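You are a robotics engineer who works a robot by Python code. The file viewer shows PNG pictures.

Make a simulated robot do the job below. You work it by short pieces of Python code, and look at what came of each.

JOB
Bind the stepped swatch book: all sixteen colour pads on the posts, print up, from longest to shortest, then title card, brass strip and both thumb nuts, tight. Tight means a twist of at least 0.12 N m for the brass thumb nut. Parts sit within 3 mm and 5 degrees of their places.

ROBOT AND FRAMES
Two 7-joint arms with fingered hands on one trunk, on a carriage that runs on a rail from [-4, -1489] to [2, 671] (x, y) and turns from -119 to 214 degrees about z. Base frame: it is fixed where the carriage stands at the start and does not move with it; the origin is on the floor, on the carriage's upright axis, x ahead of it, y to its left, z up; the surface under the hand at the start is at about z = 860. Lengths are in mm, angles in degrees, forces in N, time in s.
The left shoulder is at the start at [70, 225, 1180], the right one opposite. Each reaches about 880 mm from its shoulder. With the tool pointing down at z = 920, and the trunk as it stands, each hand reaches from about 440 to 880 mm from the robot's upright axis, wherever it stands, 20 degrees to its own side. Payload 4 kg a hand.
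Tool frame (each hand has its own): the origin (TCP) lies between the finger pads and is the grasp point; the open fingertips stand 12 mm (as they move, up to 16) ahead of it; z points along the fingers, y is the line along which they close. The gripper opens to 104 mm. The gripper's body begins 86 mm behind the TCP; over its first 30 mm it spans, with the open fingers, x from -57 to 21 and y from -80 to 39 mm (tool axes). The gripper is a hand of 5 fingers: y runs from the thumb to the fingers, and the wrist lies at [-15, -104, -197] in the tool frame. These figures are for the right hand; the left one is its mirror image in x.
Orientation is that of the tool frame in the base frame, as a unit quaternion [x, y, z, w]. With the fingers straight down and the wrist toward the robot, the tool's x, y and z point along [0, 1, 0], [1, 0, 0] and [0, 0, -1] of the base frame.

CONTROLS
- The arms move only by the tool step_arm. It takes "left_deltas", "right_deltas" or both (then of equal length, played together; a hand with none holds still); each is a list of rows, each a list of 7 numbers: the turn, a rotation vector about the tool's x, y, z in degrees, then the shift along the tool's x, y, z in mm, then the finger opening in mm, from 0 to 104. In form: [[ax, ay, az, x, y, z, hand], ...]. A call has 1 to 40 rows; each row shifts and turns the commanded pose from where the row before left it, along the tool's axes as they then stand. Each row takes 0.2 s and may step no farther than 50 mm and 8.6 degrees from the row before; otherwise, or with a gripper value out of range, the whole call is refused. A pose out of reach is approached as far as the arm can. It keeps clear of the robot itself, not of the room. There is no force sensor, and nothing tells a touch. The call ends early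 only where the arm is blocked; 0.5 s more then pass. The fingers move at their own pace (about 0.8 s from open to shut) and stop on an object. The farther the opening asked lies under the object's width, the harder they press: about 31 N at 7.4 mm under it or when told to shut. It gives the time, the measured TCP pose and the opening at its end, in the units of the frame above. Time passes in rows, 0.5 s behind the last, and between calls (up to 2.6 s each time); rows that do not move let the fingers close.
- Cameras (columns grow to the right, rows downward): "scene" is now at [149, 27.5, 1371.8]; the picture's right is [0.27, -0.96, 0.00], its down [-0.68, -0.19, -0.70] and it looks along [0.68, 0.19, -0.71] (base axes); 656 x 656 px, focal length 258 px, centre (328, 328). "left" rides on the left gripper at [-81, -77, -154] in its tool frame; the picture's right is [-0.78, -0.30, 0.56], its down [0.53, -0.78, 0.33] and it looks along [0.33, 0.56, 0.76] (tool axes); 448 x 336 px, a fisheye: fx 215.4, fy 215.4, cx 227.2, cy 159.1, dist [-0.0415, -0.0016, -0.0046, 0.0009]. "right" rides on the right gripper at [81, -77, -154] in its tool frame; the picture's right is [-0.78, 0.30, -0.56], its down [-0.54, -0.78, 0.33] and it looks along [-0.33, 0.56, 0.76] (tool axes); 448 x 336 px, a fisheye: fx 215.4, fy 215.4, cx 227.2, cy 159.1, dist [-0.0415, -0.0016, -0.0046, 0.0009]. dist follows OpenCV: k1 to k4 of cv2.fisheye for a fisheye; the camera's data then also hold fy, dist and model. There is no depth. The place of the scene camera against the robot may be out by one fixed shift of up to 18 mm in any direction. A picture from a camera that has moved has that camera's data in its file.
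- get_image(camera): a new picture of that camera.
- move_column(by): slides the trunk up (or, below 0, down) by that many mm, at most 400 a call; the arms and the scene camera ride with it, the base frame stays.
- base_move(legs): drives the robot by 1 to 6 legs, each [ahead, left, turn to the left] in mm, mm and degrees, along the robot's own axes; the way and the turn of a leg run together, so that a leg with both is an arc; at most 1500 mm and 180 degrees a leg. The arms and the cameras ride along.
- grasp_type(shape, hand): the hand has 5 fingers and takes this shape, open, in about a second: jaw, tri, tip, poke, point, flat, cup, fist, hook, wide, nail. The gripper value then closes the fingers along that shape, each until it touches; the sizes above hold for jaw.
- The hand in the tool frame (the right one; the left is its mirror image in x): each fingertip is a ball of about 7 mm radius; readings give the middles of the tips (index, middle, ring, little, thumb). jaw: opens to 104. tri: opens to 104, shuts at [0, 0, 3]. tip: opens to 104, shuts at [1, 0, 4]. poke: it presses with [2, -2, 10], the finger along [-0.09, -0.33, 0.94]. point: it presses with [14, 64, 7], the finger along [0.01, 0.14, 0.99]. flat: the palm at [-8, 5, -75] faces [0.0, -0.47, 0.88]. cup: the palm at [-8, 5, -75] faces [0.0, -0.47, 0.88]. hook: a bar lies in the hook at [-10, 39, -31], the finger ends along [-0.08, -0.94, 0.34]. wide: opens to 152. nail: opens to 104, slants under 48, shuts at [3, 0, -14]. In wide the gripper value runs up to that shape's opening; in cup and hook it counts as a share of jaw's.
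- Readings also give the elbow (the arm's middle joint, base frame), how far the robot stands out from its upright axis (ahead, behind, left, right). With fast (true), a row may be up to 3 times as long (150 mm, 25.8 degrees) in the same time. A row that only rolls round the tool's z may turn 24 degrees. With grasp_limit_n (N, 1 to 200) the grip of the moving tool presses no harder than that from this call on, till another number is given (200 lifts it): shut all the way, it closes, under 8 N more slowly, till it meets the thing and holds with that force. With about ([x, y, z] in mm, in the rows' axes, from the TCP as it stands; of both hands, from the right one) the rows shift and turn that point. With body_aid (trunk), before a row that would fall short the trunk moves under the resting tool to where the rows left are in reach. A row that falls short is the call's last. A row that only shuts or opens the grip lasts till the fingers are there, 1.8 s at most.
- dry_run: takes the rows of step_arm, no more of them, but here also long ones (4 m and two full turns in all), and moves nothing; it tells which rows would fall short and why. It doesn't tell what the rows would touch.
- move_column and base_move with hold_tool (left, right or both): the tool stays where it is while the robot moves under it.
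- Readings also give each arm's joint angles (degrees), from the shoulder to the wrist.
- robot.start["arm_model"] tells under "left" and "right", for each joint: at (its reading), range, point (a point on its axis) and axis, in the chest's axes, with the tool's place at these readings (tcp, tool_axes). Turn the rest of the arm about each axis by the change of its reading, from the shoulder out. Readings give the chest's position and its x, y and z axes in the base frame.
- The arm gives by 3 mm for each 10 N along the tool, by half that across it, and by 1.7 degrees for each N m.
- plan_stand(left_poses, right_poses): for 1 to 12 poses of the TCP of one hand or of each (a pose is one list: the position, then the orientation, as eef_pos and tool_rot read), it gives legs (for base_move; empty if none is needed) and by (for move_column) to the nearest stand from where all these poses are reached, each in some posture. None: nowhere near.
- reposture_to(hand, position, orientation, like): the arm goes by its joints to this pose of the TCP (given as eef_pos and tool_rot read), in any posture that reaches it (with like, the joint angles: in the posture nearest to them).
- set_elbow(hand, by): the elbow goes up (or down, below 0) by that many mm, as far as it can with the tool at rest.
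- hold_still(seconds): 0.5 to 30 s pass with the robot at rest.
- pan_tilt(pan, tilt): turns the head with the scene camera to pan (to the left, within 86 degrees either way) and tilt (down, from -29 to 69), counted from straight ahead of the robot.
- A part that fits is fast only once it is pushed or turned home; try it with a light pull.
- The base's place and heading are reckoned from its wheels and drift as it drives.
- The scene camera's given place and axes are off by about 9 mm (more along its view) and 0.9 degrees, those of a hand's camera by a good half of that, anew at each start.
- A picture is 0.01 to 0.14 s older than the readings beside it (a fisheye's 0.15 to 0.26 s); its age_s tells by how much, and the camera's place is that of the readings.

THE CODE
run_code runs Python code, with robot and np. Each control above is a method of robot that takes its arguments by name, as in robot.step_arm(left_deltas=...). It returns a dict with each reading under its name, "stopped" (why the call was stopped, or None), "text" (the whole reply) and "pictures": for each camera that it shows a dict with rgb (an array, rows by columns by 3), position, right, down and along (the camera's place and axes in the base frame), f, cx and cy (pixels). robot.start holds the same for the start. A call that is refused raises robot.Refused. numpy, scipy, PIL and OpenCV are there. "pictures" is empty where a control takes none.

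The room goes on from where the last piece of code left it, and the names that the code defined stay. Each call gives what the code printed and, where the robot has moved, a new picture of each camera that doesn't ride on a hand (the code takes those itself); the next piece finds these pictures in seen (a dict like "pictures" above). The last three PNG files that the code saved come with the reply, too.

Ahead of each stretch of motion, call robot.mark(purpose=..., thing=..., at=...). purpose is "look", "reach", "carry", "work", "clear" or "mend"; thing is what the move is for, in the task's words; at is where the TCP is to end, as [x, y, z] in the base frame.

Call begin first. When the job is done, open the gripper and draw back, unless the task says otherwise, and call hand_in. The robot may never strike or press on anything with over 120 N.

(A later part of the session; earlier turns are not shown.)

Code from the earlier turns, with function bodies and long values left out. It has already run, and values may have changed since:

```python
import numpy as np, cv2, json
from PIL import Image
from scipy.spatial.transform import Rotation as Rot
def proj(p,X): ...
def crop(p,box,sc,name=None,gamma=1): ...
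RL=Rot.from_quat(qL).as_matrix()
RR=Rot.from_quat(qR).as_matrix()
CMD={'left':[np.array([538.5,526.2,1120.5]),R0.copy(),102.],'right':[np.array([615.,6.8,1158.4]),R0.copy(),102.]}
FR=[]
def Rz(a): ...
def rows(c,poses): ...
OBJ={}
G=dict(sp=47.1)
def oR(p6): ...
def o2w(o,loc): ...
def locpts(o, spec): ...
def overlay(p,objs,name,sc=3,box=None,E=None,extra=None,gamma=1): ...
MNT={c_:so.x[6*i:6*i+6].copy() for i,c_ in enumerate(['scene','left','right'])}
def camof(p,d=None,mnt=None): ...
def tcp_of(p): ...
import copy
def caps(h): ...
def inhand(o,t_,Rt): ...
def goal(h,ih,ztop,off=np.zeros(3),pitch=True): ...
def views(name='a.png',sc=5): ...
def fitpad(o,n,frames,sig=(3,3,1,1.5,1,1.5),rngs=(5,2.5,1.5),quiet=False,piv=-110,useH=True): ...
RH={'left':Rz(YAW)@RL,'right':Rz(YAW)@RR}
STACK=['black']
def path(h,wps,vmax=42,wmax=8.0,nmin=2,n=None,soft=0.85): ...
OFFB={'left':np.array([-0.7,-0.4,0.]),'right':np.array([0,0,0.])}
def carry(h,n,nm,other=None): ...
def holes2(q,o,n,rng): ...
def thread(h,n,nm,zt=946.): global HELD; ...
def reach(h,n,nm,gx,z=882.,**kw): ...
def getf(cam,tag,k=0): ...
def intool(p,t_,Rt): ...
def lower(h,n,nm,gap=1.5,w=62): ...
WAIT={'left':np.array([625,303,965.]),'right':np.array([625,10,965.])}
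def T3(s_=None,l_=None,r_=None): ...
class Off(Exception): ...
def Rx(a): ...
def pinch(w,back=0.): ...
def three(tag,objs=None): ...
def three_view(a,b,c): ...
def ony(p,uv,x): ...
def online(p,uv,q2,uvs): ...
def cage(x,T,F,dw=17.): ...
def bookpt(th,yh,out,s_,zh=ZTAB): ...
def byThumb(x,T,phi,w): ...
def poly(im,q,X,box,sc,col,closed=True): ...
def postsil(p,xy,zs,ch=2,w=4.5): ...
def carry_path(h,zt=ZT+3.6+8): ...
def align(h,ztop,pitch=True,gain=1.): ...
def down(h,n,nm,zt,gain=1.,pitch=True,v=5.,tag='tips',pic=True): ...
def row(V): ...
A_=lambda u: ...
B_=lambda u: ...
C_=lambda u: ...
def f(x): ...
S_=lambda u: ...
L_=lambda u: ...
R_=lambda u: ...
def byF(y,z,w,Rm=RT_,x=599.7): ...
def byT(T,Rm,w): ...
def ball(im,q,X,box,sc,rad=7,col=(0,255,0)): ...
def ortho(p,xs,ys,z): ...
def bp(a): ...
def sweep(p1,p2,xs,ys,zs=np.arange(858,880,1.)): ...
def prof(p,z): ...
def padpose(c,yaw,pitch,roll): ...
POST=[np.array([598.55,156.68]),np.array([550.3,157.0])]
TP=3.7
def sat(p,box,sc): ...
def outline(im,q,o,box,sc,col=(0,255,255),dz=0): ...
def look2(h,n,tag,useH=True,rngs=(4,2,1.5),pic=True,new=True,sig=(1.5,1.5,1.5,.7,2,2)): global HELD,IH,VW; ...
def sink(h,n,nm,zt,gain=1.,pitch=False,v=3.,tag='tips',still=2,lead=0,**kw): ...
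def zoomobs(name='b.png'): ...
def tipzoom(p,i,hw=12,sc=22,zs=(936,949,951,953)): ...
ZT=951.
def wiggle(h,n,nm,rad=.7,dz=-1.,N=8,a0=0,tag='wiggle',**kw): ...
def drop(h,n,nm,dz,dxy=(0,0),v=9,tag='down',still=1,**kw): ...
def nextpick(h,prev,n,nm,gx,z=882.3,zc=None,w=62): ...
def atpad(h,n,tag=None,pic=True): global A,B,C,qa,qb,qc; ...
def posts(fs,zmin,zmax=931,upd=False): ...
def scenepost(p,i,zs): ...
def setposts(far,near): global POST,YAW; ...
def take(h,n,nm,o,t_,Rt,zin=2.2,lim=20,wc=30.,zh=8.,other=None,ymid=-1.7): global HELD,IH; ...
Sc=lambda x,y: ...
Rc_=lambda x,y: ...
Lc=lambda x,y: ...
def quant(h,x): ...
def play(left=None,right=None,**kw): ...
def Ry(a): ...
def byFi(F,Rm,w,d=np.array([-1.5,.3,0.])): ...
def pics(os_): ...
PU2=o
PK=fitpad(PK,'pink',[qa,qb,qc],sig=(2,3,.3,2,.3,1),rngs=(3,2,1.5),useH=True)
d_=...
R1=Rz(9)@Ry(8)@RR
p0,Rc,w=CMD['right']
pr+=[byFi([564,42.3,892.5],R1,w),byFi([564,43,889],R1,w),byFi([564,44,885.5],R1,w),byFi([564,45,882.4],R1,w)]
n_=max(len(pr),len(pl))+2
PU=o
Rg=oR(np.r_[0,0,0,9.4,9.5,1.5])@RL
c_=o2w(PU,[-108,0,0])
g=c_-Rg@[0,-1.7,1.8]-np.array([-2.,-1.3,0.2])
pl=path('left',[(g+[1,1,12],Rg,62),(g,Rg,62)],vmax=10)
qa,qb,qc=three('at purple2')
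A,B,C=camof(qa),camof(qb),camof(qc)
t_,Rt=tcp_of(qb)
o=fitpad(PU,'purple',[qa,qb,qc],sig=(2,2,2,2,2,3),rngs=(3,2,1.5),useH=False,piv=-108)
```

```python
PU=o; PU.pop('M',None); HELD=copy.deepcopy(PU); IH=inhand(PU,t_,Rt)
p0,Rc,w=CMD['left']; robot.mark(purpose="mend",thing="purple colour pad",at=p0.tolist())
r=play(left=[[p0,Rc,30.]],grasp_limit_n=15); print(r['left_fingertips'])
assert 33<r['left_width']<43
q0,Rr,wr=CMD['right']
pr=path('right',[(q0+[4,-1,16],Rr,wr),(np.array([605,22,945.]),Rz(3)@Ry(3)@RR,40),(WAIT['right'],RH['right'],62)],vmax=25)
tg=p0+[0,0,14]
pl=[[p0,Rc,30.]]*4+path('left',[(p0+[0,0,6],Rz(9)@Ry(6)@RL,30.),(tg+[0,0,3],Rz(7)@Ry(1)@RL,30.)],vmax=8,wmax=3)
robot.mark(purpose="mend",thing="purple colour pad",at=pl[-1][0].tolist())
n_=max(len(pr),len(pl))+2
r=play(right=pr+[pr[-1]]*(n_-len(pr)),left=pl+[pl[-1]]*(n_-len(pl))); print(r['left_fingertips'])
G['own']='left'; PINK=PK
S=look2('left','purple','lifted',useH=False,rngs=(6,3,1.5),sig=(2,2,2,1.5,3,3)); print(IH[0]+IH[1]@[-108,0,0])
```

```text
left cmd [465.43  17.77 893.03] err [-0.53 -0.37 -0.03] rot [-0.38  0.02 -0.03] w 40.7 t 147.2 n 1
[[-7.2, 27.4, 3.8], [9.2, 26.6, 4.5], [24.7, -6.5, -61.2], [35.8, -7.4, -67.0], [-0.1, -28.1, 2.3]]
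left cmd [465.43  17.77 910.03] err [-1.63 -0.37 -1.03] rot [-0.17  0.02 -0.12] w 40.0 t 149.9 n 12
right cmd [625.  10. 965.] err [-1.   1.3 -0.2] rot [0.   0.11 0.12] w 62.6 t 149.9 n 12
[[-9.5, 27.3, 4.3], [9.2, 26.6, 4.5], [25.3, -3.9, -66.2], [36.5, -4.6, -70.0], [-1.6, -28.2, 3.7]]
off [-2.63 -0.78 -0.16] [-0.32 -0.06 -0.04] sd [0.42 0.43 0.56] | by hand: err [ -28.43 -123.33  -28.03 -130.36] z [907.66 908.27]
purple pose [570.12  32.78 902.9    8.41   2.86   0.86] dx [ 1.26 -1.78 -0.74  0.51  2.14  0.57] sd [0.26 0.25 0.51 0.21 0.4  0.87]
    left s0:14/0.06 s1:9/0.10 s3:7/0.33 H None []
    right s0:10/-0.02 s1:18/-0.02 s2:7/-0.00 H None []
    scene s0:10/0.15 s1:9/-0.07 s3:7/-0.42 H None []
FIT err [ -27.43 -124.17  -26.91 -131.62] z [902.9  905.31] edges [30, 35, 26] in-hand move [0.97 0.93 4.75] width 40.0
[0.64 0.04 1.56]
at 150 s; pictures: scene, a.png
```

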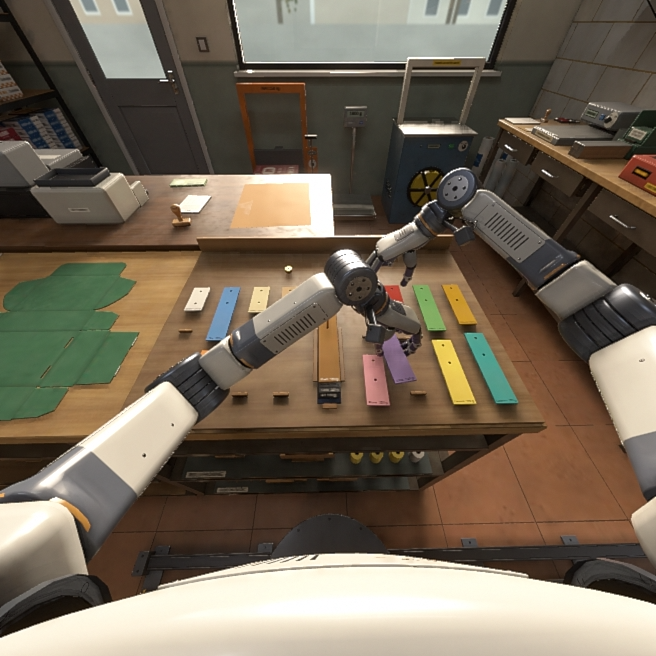

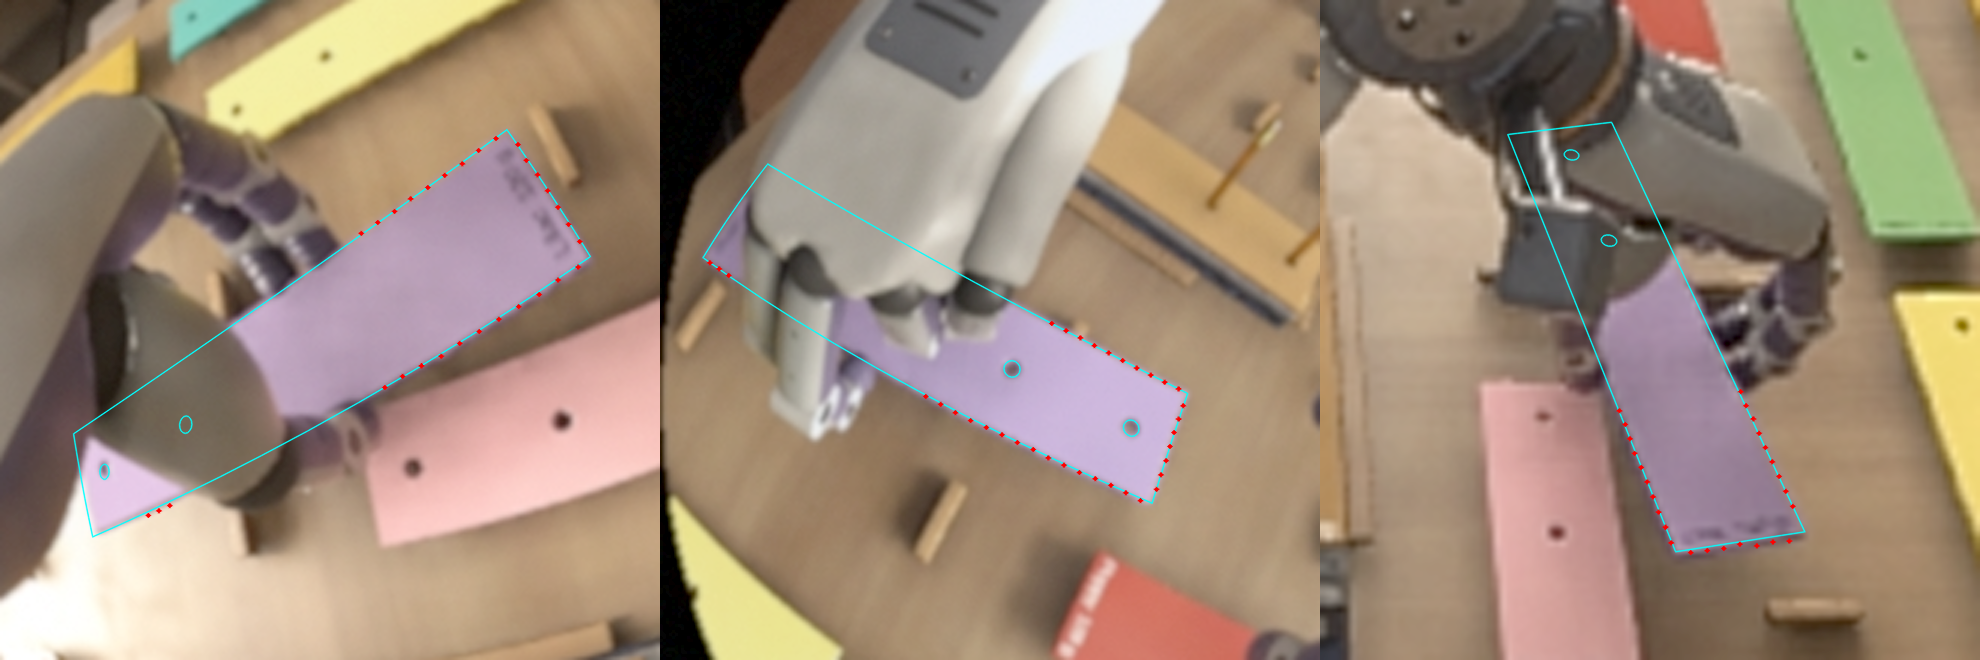

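```python
pL=VW[0]; pR=getf('right','tips3'); pL2=getf('left','hover',2)
def mir(p): return dict(p,rgb=np.ascontiguousarray(p['rgb'][:,::-1]))
bx=(180,150,280,270); bl=(180-7,150,280-7,270)
Image.fromarray(np.hstack([crop(pR,bx,6,gamma=.6),crop(mir(pL),bl,6,gamma=.6),crop(mir(pL2),bl,6,gamma=.6)])).save('a.png')
print(MNT)
for p,o_ in ((pR,None),(pL,None)):
    print(p['cam'],p['tips'] if not isinstance(p['tips'],dict) else p['tips'][p['cam']])
```

```text
{'scene': array([-8.3 , -0.95, -8.53,  0.04, -1.17, -1.16]), 'left': array([-3.74,  1.61,  3.16, -0.28, -0.24,  0.48]), 'right': array([ 3.76, -1.77,  8.35,  0.1 , -0.56,  0.26])}
right [[8.2, 24.7, 4.4], [-8.3, 25.1, 4.1], [-25.5, -3.9, -65.6], [-36.7, -5.3, -69.4], [-0.8, -29.4, 3.0]]
left [[-9.5, 27.3, 4.3], [9.2, 26.6, 4.5], [25.3, -3.9, -66.2], [36.5, -4.6, -70.0], [-1.6, -28.2, 3.7]]
at 150 s; pictures: a.png
```

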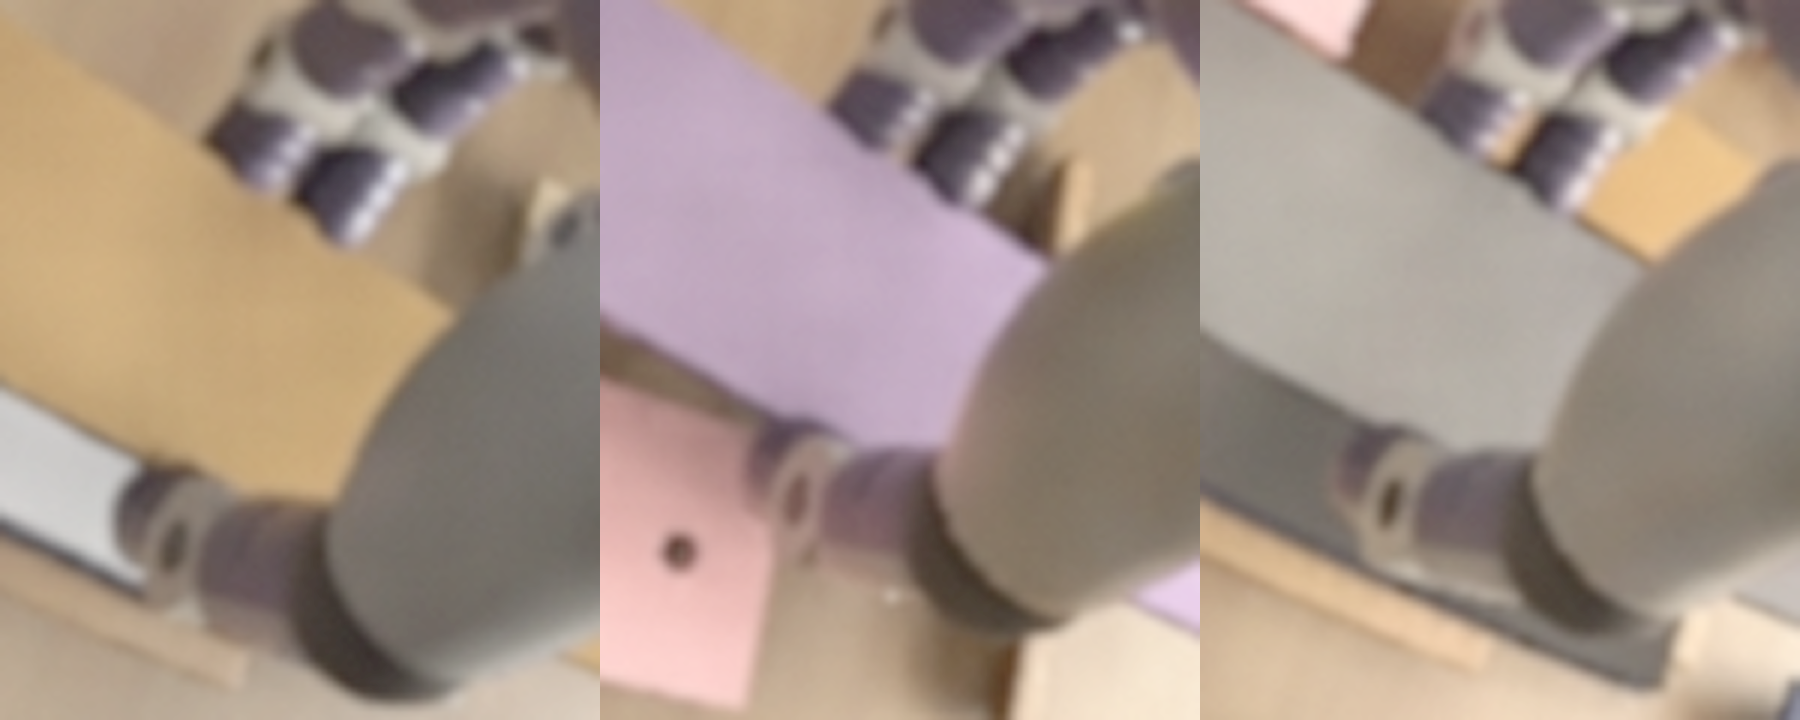

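```python
posts([VW[1],VW[2]],892); print(scenepost(VW[2],0,np.arange(933,948,4.)).T[1])
def tohover(h,n,nm,zh=8.,other=None,purpose="carry"):
    tg,Rg=goal(h,IH,ZT+TP+zh,OFFB[h],pitch=False); p0,Rc,w=CMD[h]; d=tg-p0; d[2]=0; L=np.linalg.norm(d); e=d/L; dy=abs(d[1])
    rise=tg[2]-p0[2]; f1=min(.12,20/L); f2=max(1-75/dy,.35)
    Rm=Rot.from_rotvec(Rot.from_matrix(Rg@Rc.T).as_rotvec()*.25).as_matrix()@Rc
    pl=path(h,[(p0+d*f1+[0,0,rise*.42],Rm,w),(p0+d*f2+[0,0,rise+1],Rg,w),(tg,Rg,w)],vmax=32)
    robot.mark(purpose=purpose,thing=nm,at=tg.tolist()); kw={h:pl+[pl[-1]]*2}
    if other is not None: kw['right' if h=='left' else 'left']=other
    play(**kw); return look2(h,n,'hover',rngs=(5,2.5,1.5),sig=(2,2,2,1.5,3,3))
OFFB['left']=np.array([-1.2,-.4,0.3])
S=tohover('left','purple','purple colour pad')
```

```text
post 0 shift [-0.1   0.02]  right(14) 0.11 along (-0.97,0.23);
post 1 shift [ 0.12 -0.23]  right(20) -0.13 along (-1.00,0.01); scene(6) -0.24 along (0.02,1.00);
[-6.89 -6.72 -5.22 -1.28]
left cmd [490.19 158.31 966.7 ] err [-0.79  0.39 -0.4 ] rot [ 0.    0.   -0.01] w 40.3 t 152.0 n 10
off [-0.35 -0.68  0.85] [-0.03 -0.07 -0.01] sd [0.62 0.46 0.64] | by hand: err [ 0.88 -0.31  0.84 -0.3 ] z [962.59 964.11]
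purple pose [597.76 157.37 963.3   -0.08   1.38   0.14] dx [-0.69 -0.04 -0.1   0.41 -0.43 -0.99] sd [0.17 0.15 0.22 0.12 0.16 0.51]
    left s0:19/0.83 s1:7/0.38 s3:5/0.67 H [0.] [-0.36  0.36]
    right s0:16/0.01 s1:22/0.60 s2:7/0.15 H [0. 1.] [-0.22  0.05 -0.11 -0.21]
    scene s0:11/-0.07 s1:8/0.17 s3:7/-0.24 H None []
FIT err [0.21 0.42 0.17 0.09] z [963.3  964.46] edges [31, 45, 26] in-hand move [-0.68 -0.71 -0.72] width 40.3
at 152 s; pictures: scene, a.png
```

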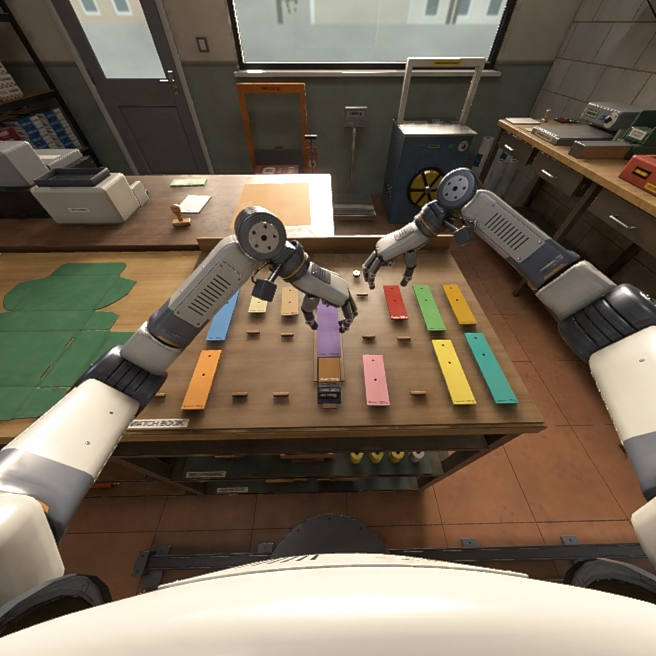

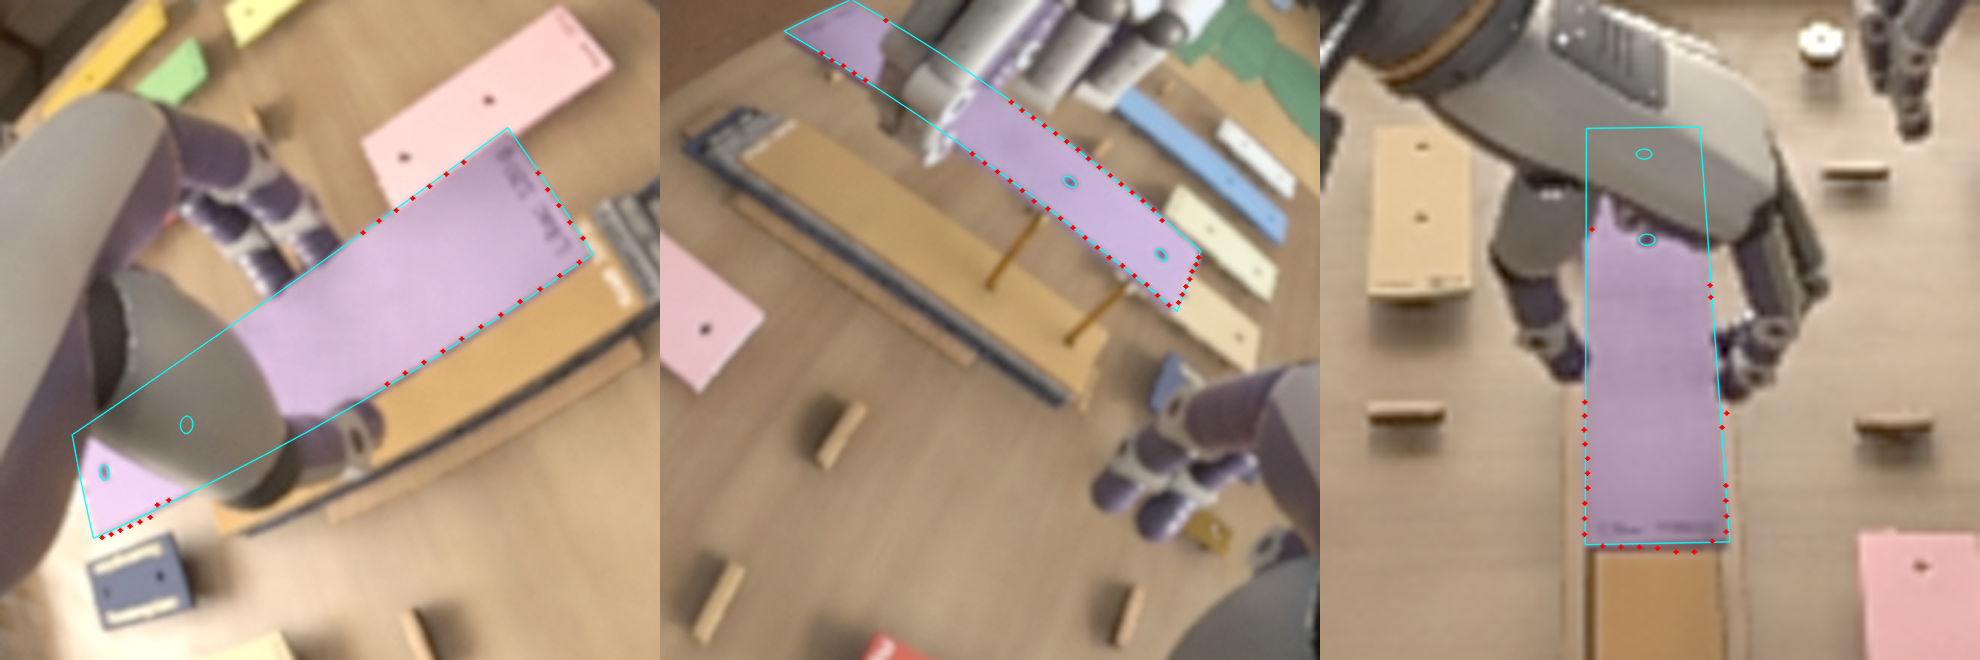

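```python
PK=fitpad(PK,'pink',VW,sig=(1,1,.1,1,.1,.1),rngs=(2,1.5),useH=True); PK.pop('M',None); OBJ['pink']=PK
S=sink('left','purple','purple colour pad',956.4,pic=False)
```

```text
pink pose [458.33  57.33 880.02  -2.09  -0.08   0.11] dx [ 0.16 -0.04  0.12 -0.28 -0.12 -0.  ] sd [0.14 0.25 0.09 0.18 0.08 0.1 ]
    left s0:8/-0.07 s1:20/-0.17 s2:6/0.18 s3:7/0.05 H [0. 1.] [ 0.06  0.12  0.3  -0.02]
    right s0:20/-0.19 s1:20/0.03 s2:7/-0.62 s3:6/-0.11 H [0. 1.] [-0.03  0.19 -0.12  0.28]
    scene s0:20/0.11 s1:20/-0.21 s2:7/0.33 s3:6/0.01 H None []
corr [-0.19  0.32 -7.48] [ 0.    0.   -0.39]
left cmd [490.   158.63 959.22] err [ 0.5  -1.43  0.78] rot [ 0.    0.   -0.08] w 40.3 t 153.1 n 5
off [-0.66  0.17  1.36] [ 0.09  0.05 -0.17] sd [0.33 0.28 0.45] | by hand: err [-0.3   0.56 -0.34  0.69] z [956.12 957.37]
purple pose [597.29 157.34 955.59  -0.31   1.44  -0.23] dx [ 0.03 -0.77 -0.62  0.32 -0.05 -0.49] sd [0.18 0.14 0.22 0.11 0.15 0.51]
    left s0:19/0.33 s1:2/0.52 s2:3/0.37 s3:4/0.89 H [0.] [-0.02  0.08]
    right s0:21/-0.10 s1:23/0.40 s2:5/0.19 s3:1/-0.12 H [0. 1.] [ 0.07 -0.11  0.08 -0.2 ]
    scene s0:11/-0.02 s1:10/-0.03 s3:7/-0.35 H None []
FIT err [-0.26  0.39 -0.31  0.26] z [955.59 956.81] edges [28, 50, 28] in-hand move [0.05 0.17 0.52] width 40.3
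at 153 s; pictures: scene
```

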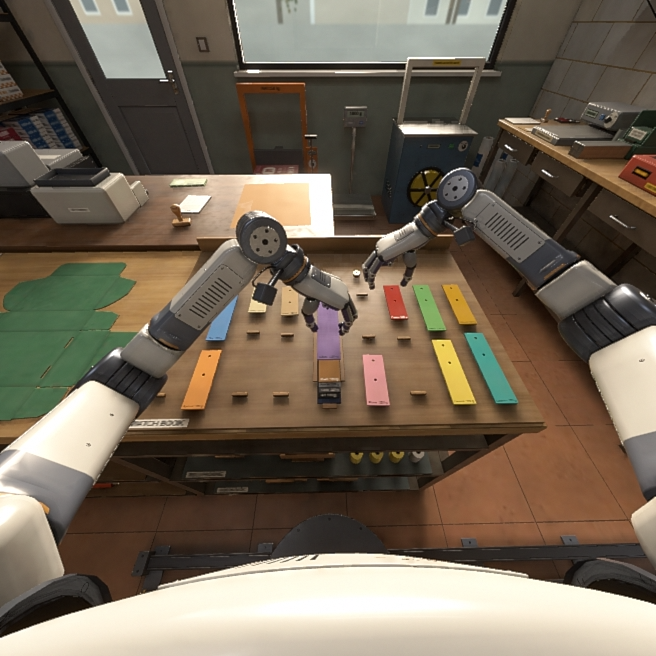

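```python
S=sink('left','purple','purple colour pad',951.2,tag='enter',lead=1,v=2,useH=False,rngs=(5,2.5,1.5),pic=False); zoomobs()
```

```text
corr [ 0.29 -0.09 -5.  ] [ 0.    0.   -0.16]
left cmd [490.29 158.54 954.22] err [-1.09 -0.54  1.48] rot [0.   0.   0.09] w 40.3 t 154.6 n 6
off [-1.    0.88  1.16] [ 0.06 -0.09 -0.02] sd [0.32 0.3  0.44] | by hand: err [-0.3   1.   -0.35  0.87] z [950.63 951.74]
purple pose [597.81 159.01 952.55  -0.03   0.23   0.  ] dx [ 0.54  0.5  -0.12  0.29 -1.08  0.27] sd [0.22 0.16 0.21 0.16 0.16 0.5 ]
    left s0:19/0.15 s1:8/0.28 s2:2/0.35 s3:4/0.23 H None []
    right s0:22/-0.04 s1:22/0.36 s2:6/0.29 s3:1/-0.29 H None []
    scene s0:11/0.21 s1:11/-0.04 s3:7/-0.19 H None []
FIT err [0.26 2.06 0.2  1.68] z [952.55 952.74] edges [33, 51, 29] in-hand move [ 0.52 -1.08 -1.91] width 40.3
at 155 s; pictures: scene, b.png
```

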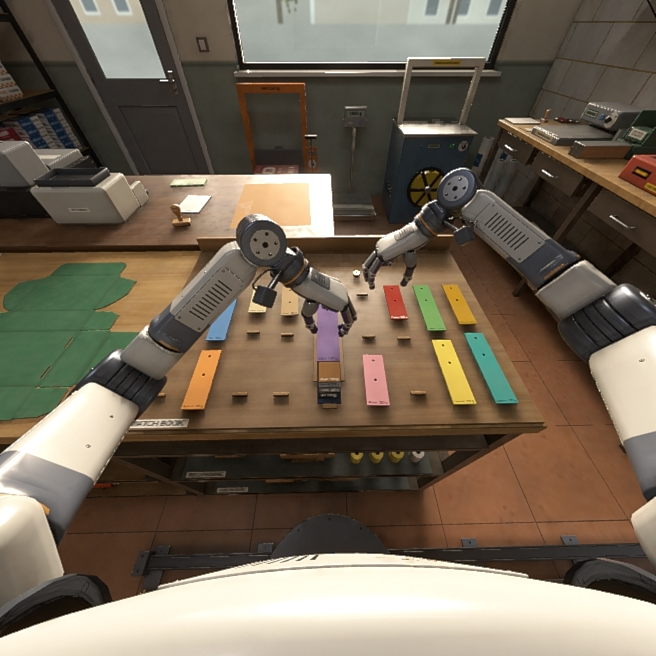

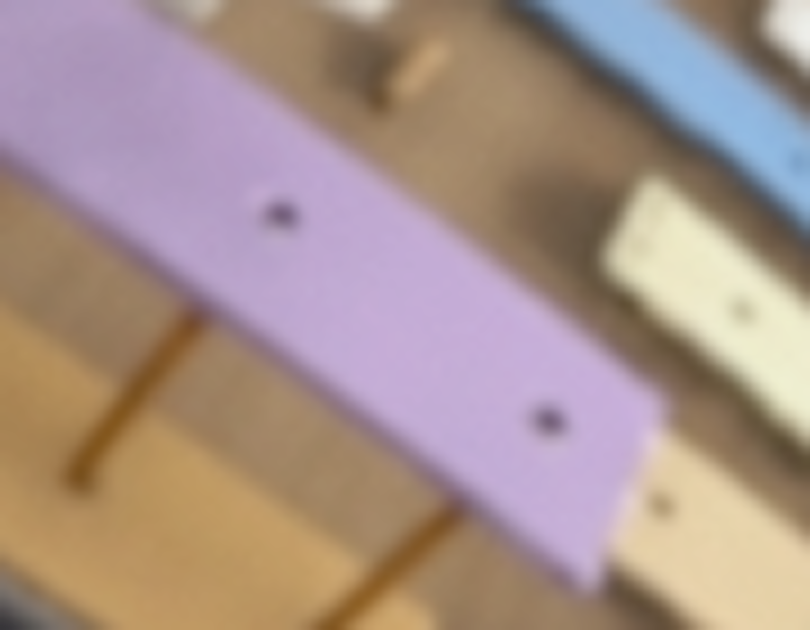

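```python
fr=[[p for p in FR if p['cam']==c and p['tag']==t][-1] for c in('right','left') for t in('hover','tips','enter')]
zs=[963.3,955.6,952.5]*2
def holezoom(p,z,i,hw=8,sc=20):
    u=np.round(proj(camof(p),np.r_[POST[i],z])).astype(int); return crop(p,(u[0]-hw,u[1]-hw,u[0]+hw,u[1]+hw),sc)
rows_=[np.hstack([holezoom(p,z,0) for p,z in zip(fr[:3],zs)]+[holezoom(p,z+1,1) for p,z in zip(fr[:3],zs)]),
       np.hstack([holezoom(p,z,0) for p,z in zip(fr[3:],zs)]+[holezoom(getf('left','enter'),954.6,0),holezoom(getf('left','wiggle'),952.5,0),holezoom(getf('left','wiggle'),953,1)])]
Image.fromarray(np.vstack(rows_)).save('b.png'); views()
```

```text
at 155 s; pictures: b.png, a.png
```

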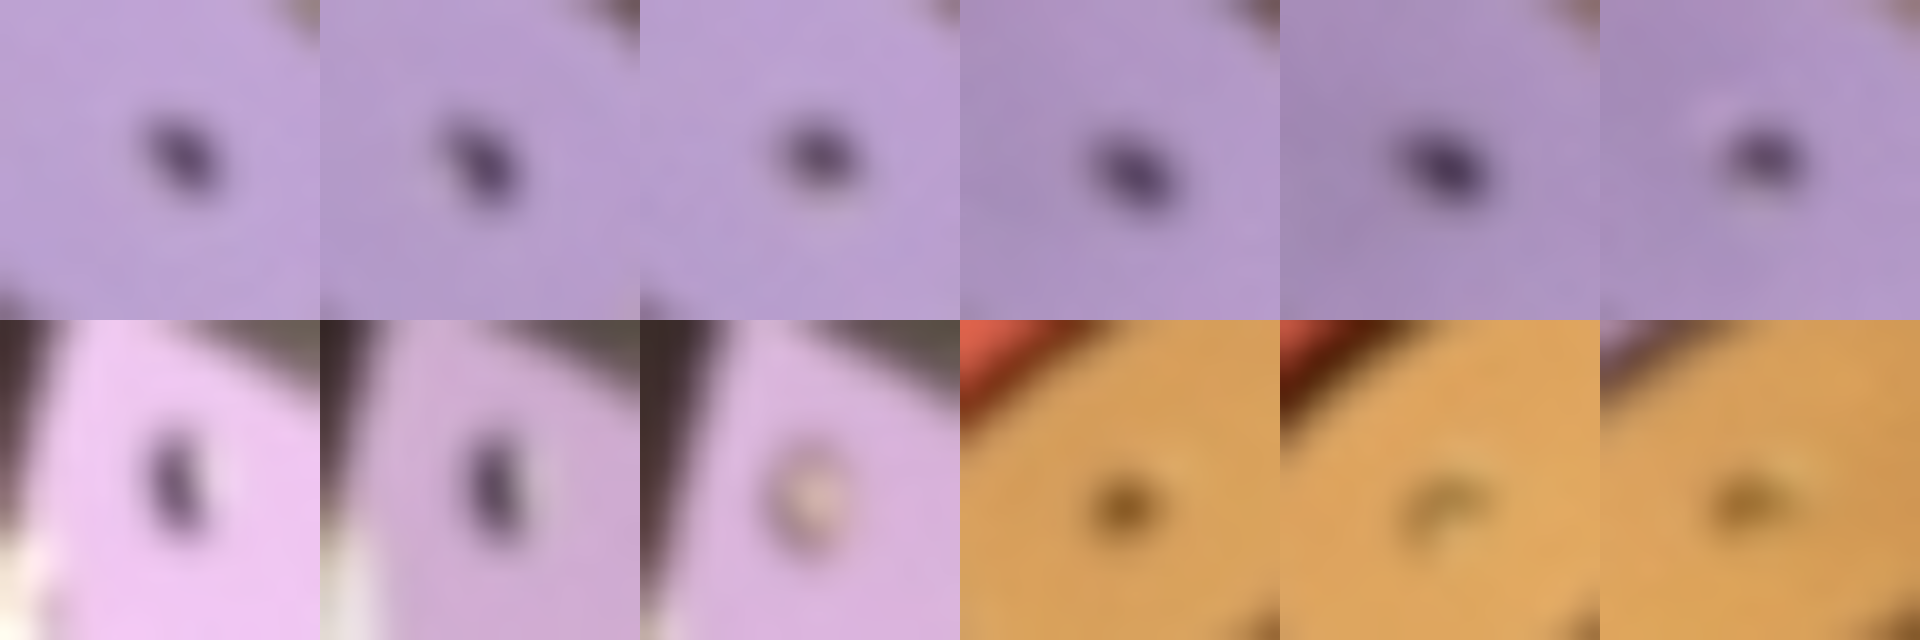

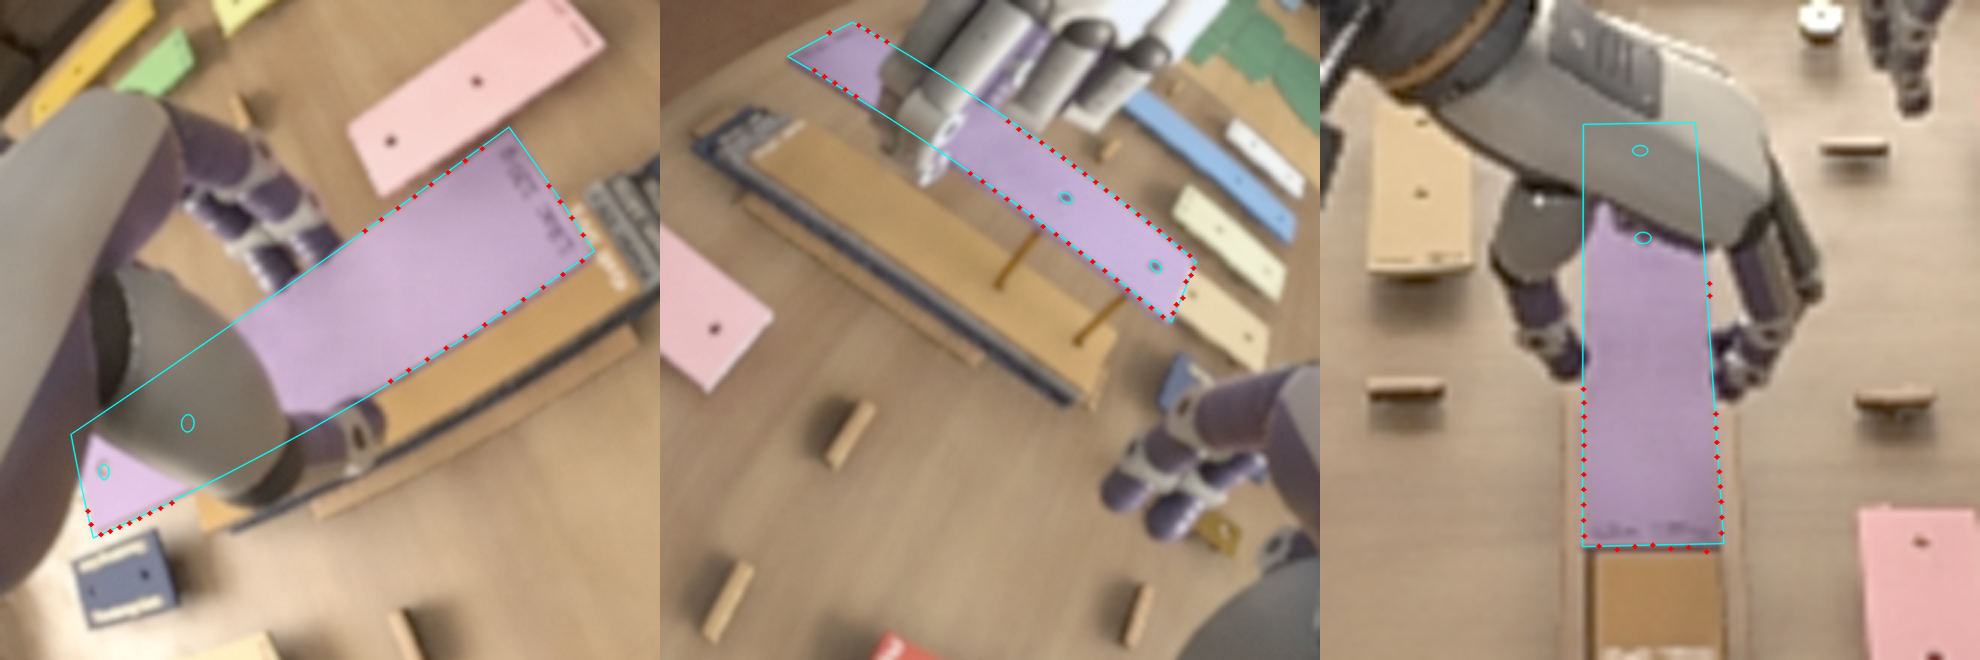

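```python
def wiggle(h,n,nm,rad=.7,dz=-1.,N=8,a0=0,dxy=(0,0),tag='wiggle',turns=1.,**kw):
    p0,Rc,w=CMD[h]; pl=[]; p0=p0+[dxy[0],dxy[1],0]
    for i in range(N):
        a=np.radians(a0)+2*np.pi*i/N*turns; pl.append([p0+[rad*np.cos(a),rad*np.sin(a),dz*(i+1)/(N+1)],Rc,w])
    pl.append([p0+[0,0,dz],Rc,w]); robot.mark(purpose="carry",thing=nm,at=pl[-1][0].tolist())
    play(**{h:pl+[pl[-1]]}); kw.setdefault('useH',False); kw.setdefault('rngs',(5,2.5,1.5)); return look2(h,n,tag,**kw)
S=wiggle('left','purple','purple colour pad',rad=.5,dz=-2.5,N=6,a0=-90,dxy=(0,-.8),pic=False); zoomobs()
```

```text
left cmd [490.29 157.74 951.72] err [ 0.61 -0.74 -0.02] rot [0.   0.   0.09] w 40.3 t 156.4 n 8
off [-0.75  0.53  0.63] [ 0.11 -0.03 -0.01] sd [0.3  0.3  0.42] | by hand: err [0.51 0.92 0.45 0.54] z [949.42 949.66]
purple pose [598.25 157.37 948.7   -0.47   0.6   -0.19] dx [ 0.2   0.35 -0.13 -0.45  0.31 -0.24] sd [0.21 0.16 0.2  0.15 0.16 0.5 ]
    left s0:19/0.21 s1:9/0.25 s2:3/0.13 s3:5/0.36 H None []
    right s0:22/0.01 s1:22/0.34 s2:7/0.63 s3:2/-0.12 H None []
    scene s0:11/0.06 s1:11/-0.03 s3:7/0.39 H None []
FIT err [0.7  0.42 0.64 0.42] z [948.7 949.2] edges [36, 53, 29] in-hand move [0.21 0.49 0.72] width 40.3
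at 156 s; pictures: scene, b.png
```

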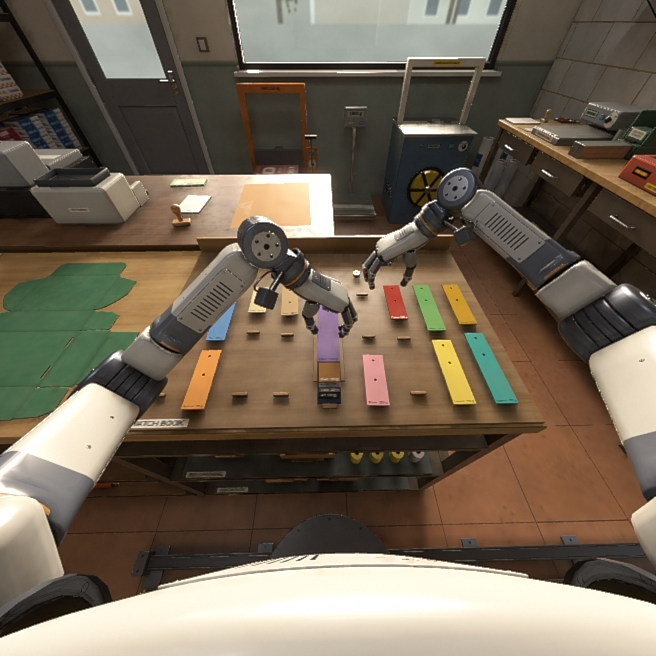

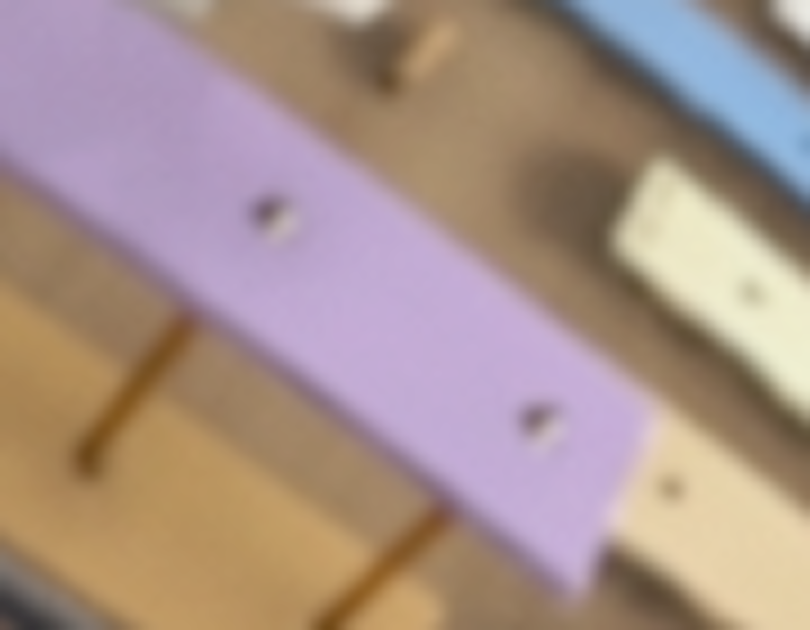

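```python
def ztop(k=0): return 884.2+TP*(len(STACK)-3+k)
def free(S,tol=2.5): return min(S['cnt'][:2])>=15 and np.abs(S['dz']).max()<tol
def lowerall(h,n,nm,dxy=(0,0),gap=1.):
    zt=ztop(1)+gap; zg=o2w(HELD,[-30,0,0])[2]; dz=zt-zg
    if dz<-28:
        S=drop(h,n,nm,dz*.42,dxy,v=7,pic=False)
        if not free(S): views(); print('NOT FREE'); return S,False
        dxy=(0,0)
    t_,_=tcp_of(VW[0]); zs=o2w(HELD,[[HELD['e'],0,0],[HELD['e']-HELD['L'],0,0],[((t_-HELD['p'][:3])@oR(HELD['p']))[0],0,0]])[:,2]
    S=drop(h,n,nm,zt-zs[2],dxy,v=9); print('want',zt)
    return S,free(S,3.5) or abs(S['z'].mean()-zt)<2
S,ok=lowerall('left','purple','purple colour pad',(-.4,-.2)); print(ok)
```

```text
left cmd [489.89 157.54 928.03] err [-0.49 -0.04  0.87] rot [-0.11  0.    0.09] w 40.3 t 157.5 n 5
off [-0.83  0.11  4.03] [-0.12  0.02  0.05] sd [0.29 0.33 0.54] | by hand: err [ 0.22 -0.11  0.16 -0.16] z [928.31 928.86]
purple pose [597.96 156.64 934.9   -0.75  -2.16   0.05] dx [ 0.27  0.42  1.26 -0.33 -2.81  0.47] sd [0.21 0.18 0.23 0.18 0.2  0.55]
    left s0:17/0.31 s1:9/0.23 s3:6/0.61 H None []
    right s0:16/-0.02 s1:23/0.59 s2:7/0.69 s3:4/-0.22 H None []
    scene s0:11/0.36 s1:10/-0.47 s3:6/-1.63 H None []
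FIT err [ 0.41 -0.31  0.39 -0.08] z [934.9  933.08] edges [32, 50, 27] in-hand move [ 0.2   0.21 -6.59] width 40.3
NOT FREE
False
at 158 s; pictures: scene, a.png
```

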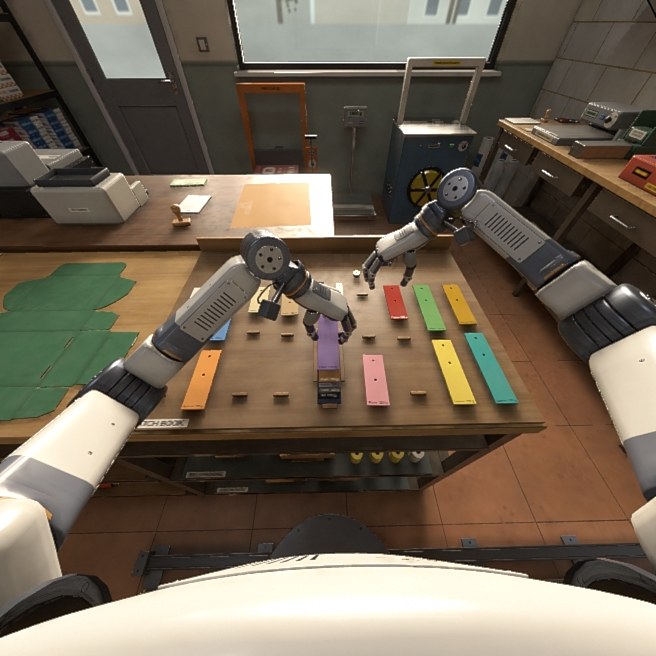

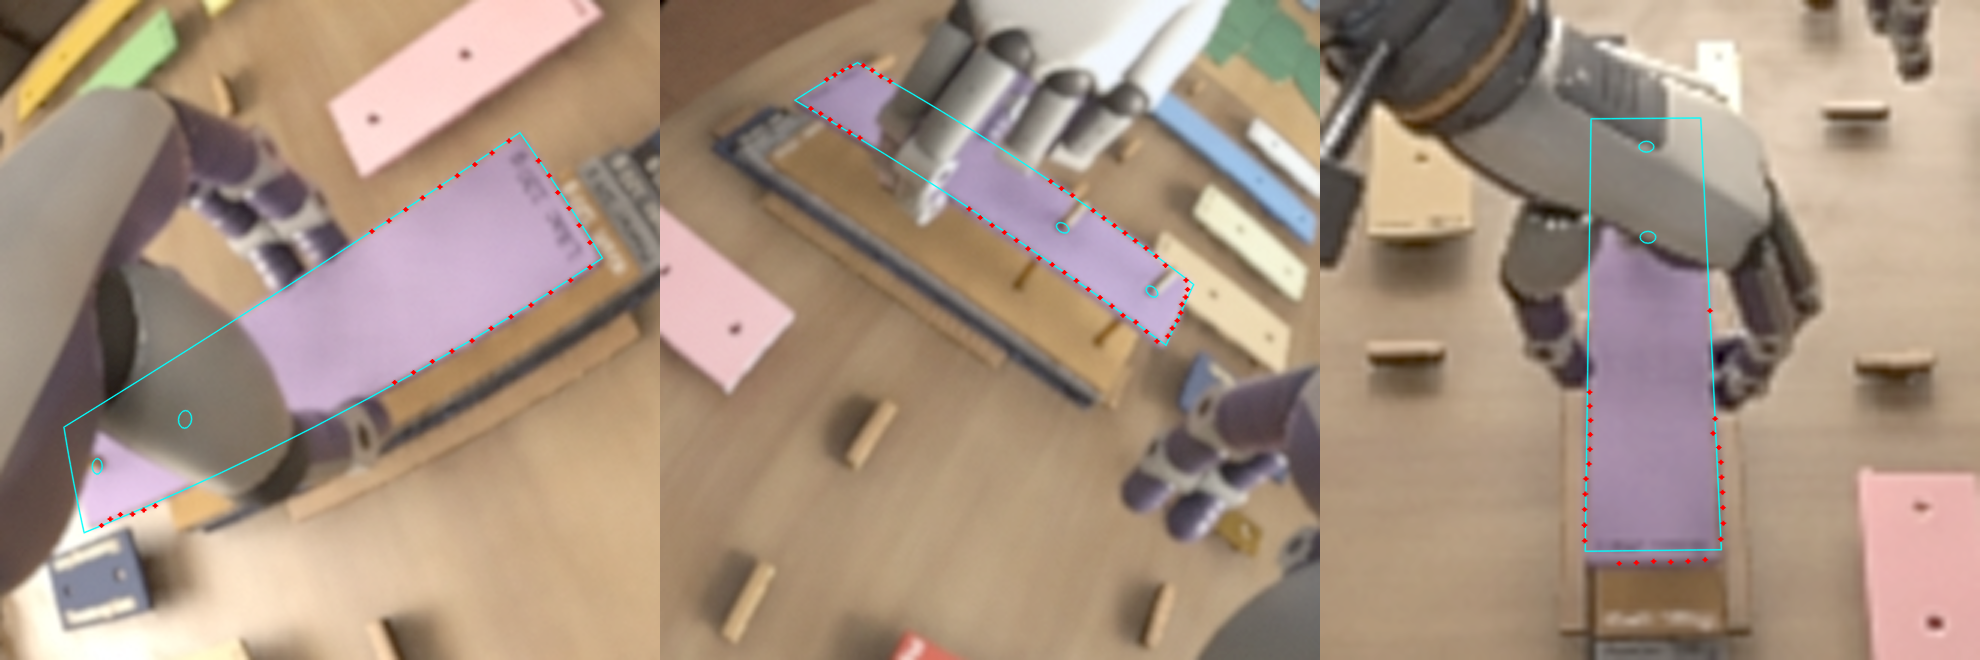

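```python
LAST=robot.hold_still(seconds=0.5)
S=look2('left','purple','down2',useH=False,rngs=(6,3,1.5),sig=(2,2,3,1,4,2)); posts([VW[1]],892,915);
```

```text
off [-0.42  0.57  1.2 ] [ 0.12 -0.07 -0.05] sd [0.27 0.31 0.41] | by hand: err [ 0.81 -0.04  0.79  0.28] z [932.24 930.35]
purple pose [597.98 156.46 934.83  -0.9   -4.16  -0.13] dx [-0.18 -0.36 -1.03 -0.05 -1.91 -0.42] sd [0.2  0.17 0.22 0.17 0.2  0.55]
    left s0:18/0.22 s1:9/0.24 s3:7/0.52 H None []
    right s0:17/-0.02 s1:23/0.46 s2:7/0.59 s3:7/-0.24 H None []
    scene s0:11/-0.11 s1:11/-0.54 s3:7/-0.23 H None []
FIT err [ 0.43 -0.49  0.5  -0.13] z [934.83 931.33] edges [34, 54, 29] in-hand move [-0.36  0.46 -2.59] width 40.3
post 0 shift [0. 0.] 
post 1 shift [0. 0.]
at 158 s; pictures: scene, a.png
```

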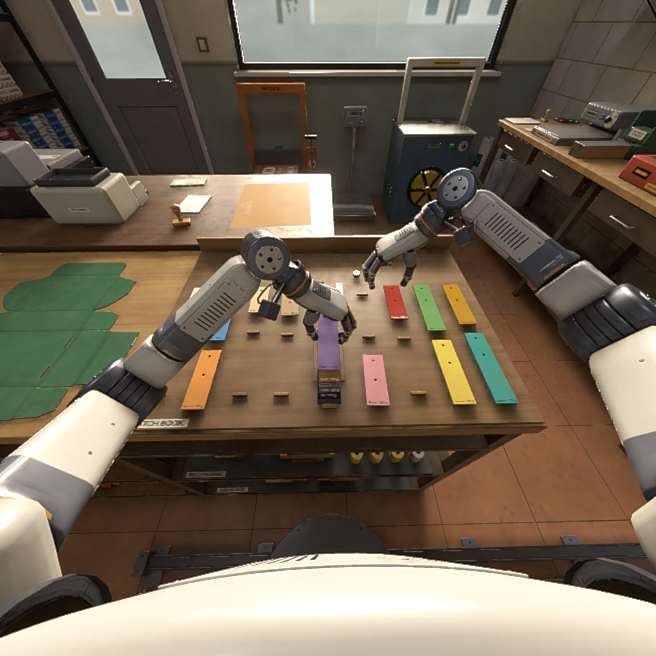

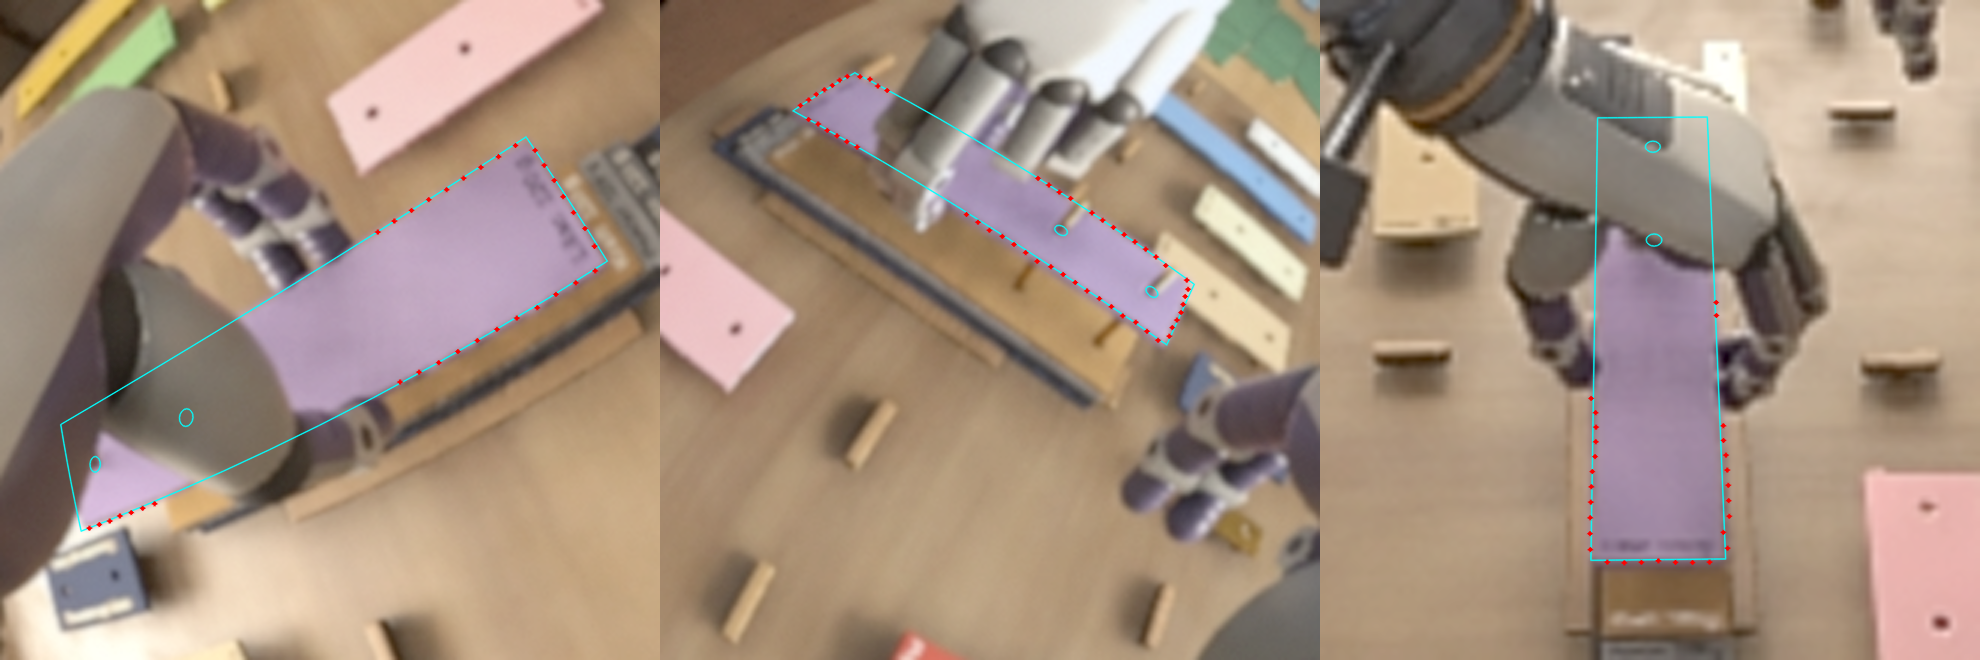

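```python
def wiggle(h,n,nm,rad=.7,dz=-1.,N=8,a0=0,dxy=(0,0),dyaw=0.,dpitch=0.,tag='wiggle',turns=1.,**kw):
    p0,Rc,w=CMD[h]; pl=[]; p0=p0+[dxy[0],dxy[1],0]; Rc=Rz(dyaw)@Rc
    for i in range(N):
        a=np.radians(a0)+2*np.pi*i/N*turns; pl.append([p0+[rad*np.cos(a),rad*np.sin(a),dz*(i+1)/(N+1)],Ry(dpitch*(i+1)/(N+1))@Rc,w])
    pl.append([p0+[0,0,dz],Ry(dpitch)@Rc,w]); robot.mark(purpose="carry",thing=nm,at=pl[-1][0].tolist())
    play(**{h:pl+[pl[-1]]*2}); kw.setdefault('useH',False); kw.setdefault('rngs',(6,3,1.5)); kw.setdefault('sig',(2,2,3,1,4,2)); return look2(h,n,tag,**kw)
S=wiggle('left','purple','purple colour pad',rad=.5,dz=0,N=6,a0=180,dxy=(-.5,-.2),dyaw=.4,dpitch=1.)
```

```text
left cmd [489.39 157.34 928.03] err [ 0.21 -1.54  0.37] rot [-0.1 -0.2 -0.2] w 40.3 t 159.9 n 9
off [ 0.08 -0.01  0.27] [ 0.06 -0.32 -0.23] sd [0.27 0.32 0.44] | by hand: err [ 0.51 -0.86  0.53 -0.69] z [932.47 929.6 ]
purple pose [597.89 156.47 934.76  -0.53  -4.41  -0.12] dx [-0.04  0.11  0.39  0.14 -1.    0.07] sd [0.21 0.17 0.22 0.18 0.2  0.55]
    left s0:17/0.22 s1:9/0.24 s3:6/0.40 H None []
    right s0:17/-0.02 s1:24/0.45 s2:6/0.53 s3:7/-0.30 H None []
    scene s0:11/0.24 s1:11/-0.31 s3:7/-0.09 H None []
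FIT err [ 0.34 -0.48  0.42 -0.43] z [934.76 931.05] edges [32, 54, 29] in-hand move [-0.21 -0.37 -2.29] width 40.3
at 160 s; pictures: scene, a.png
```

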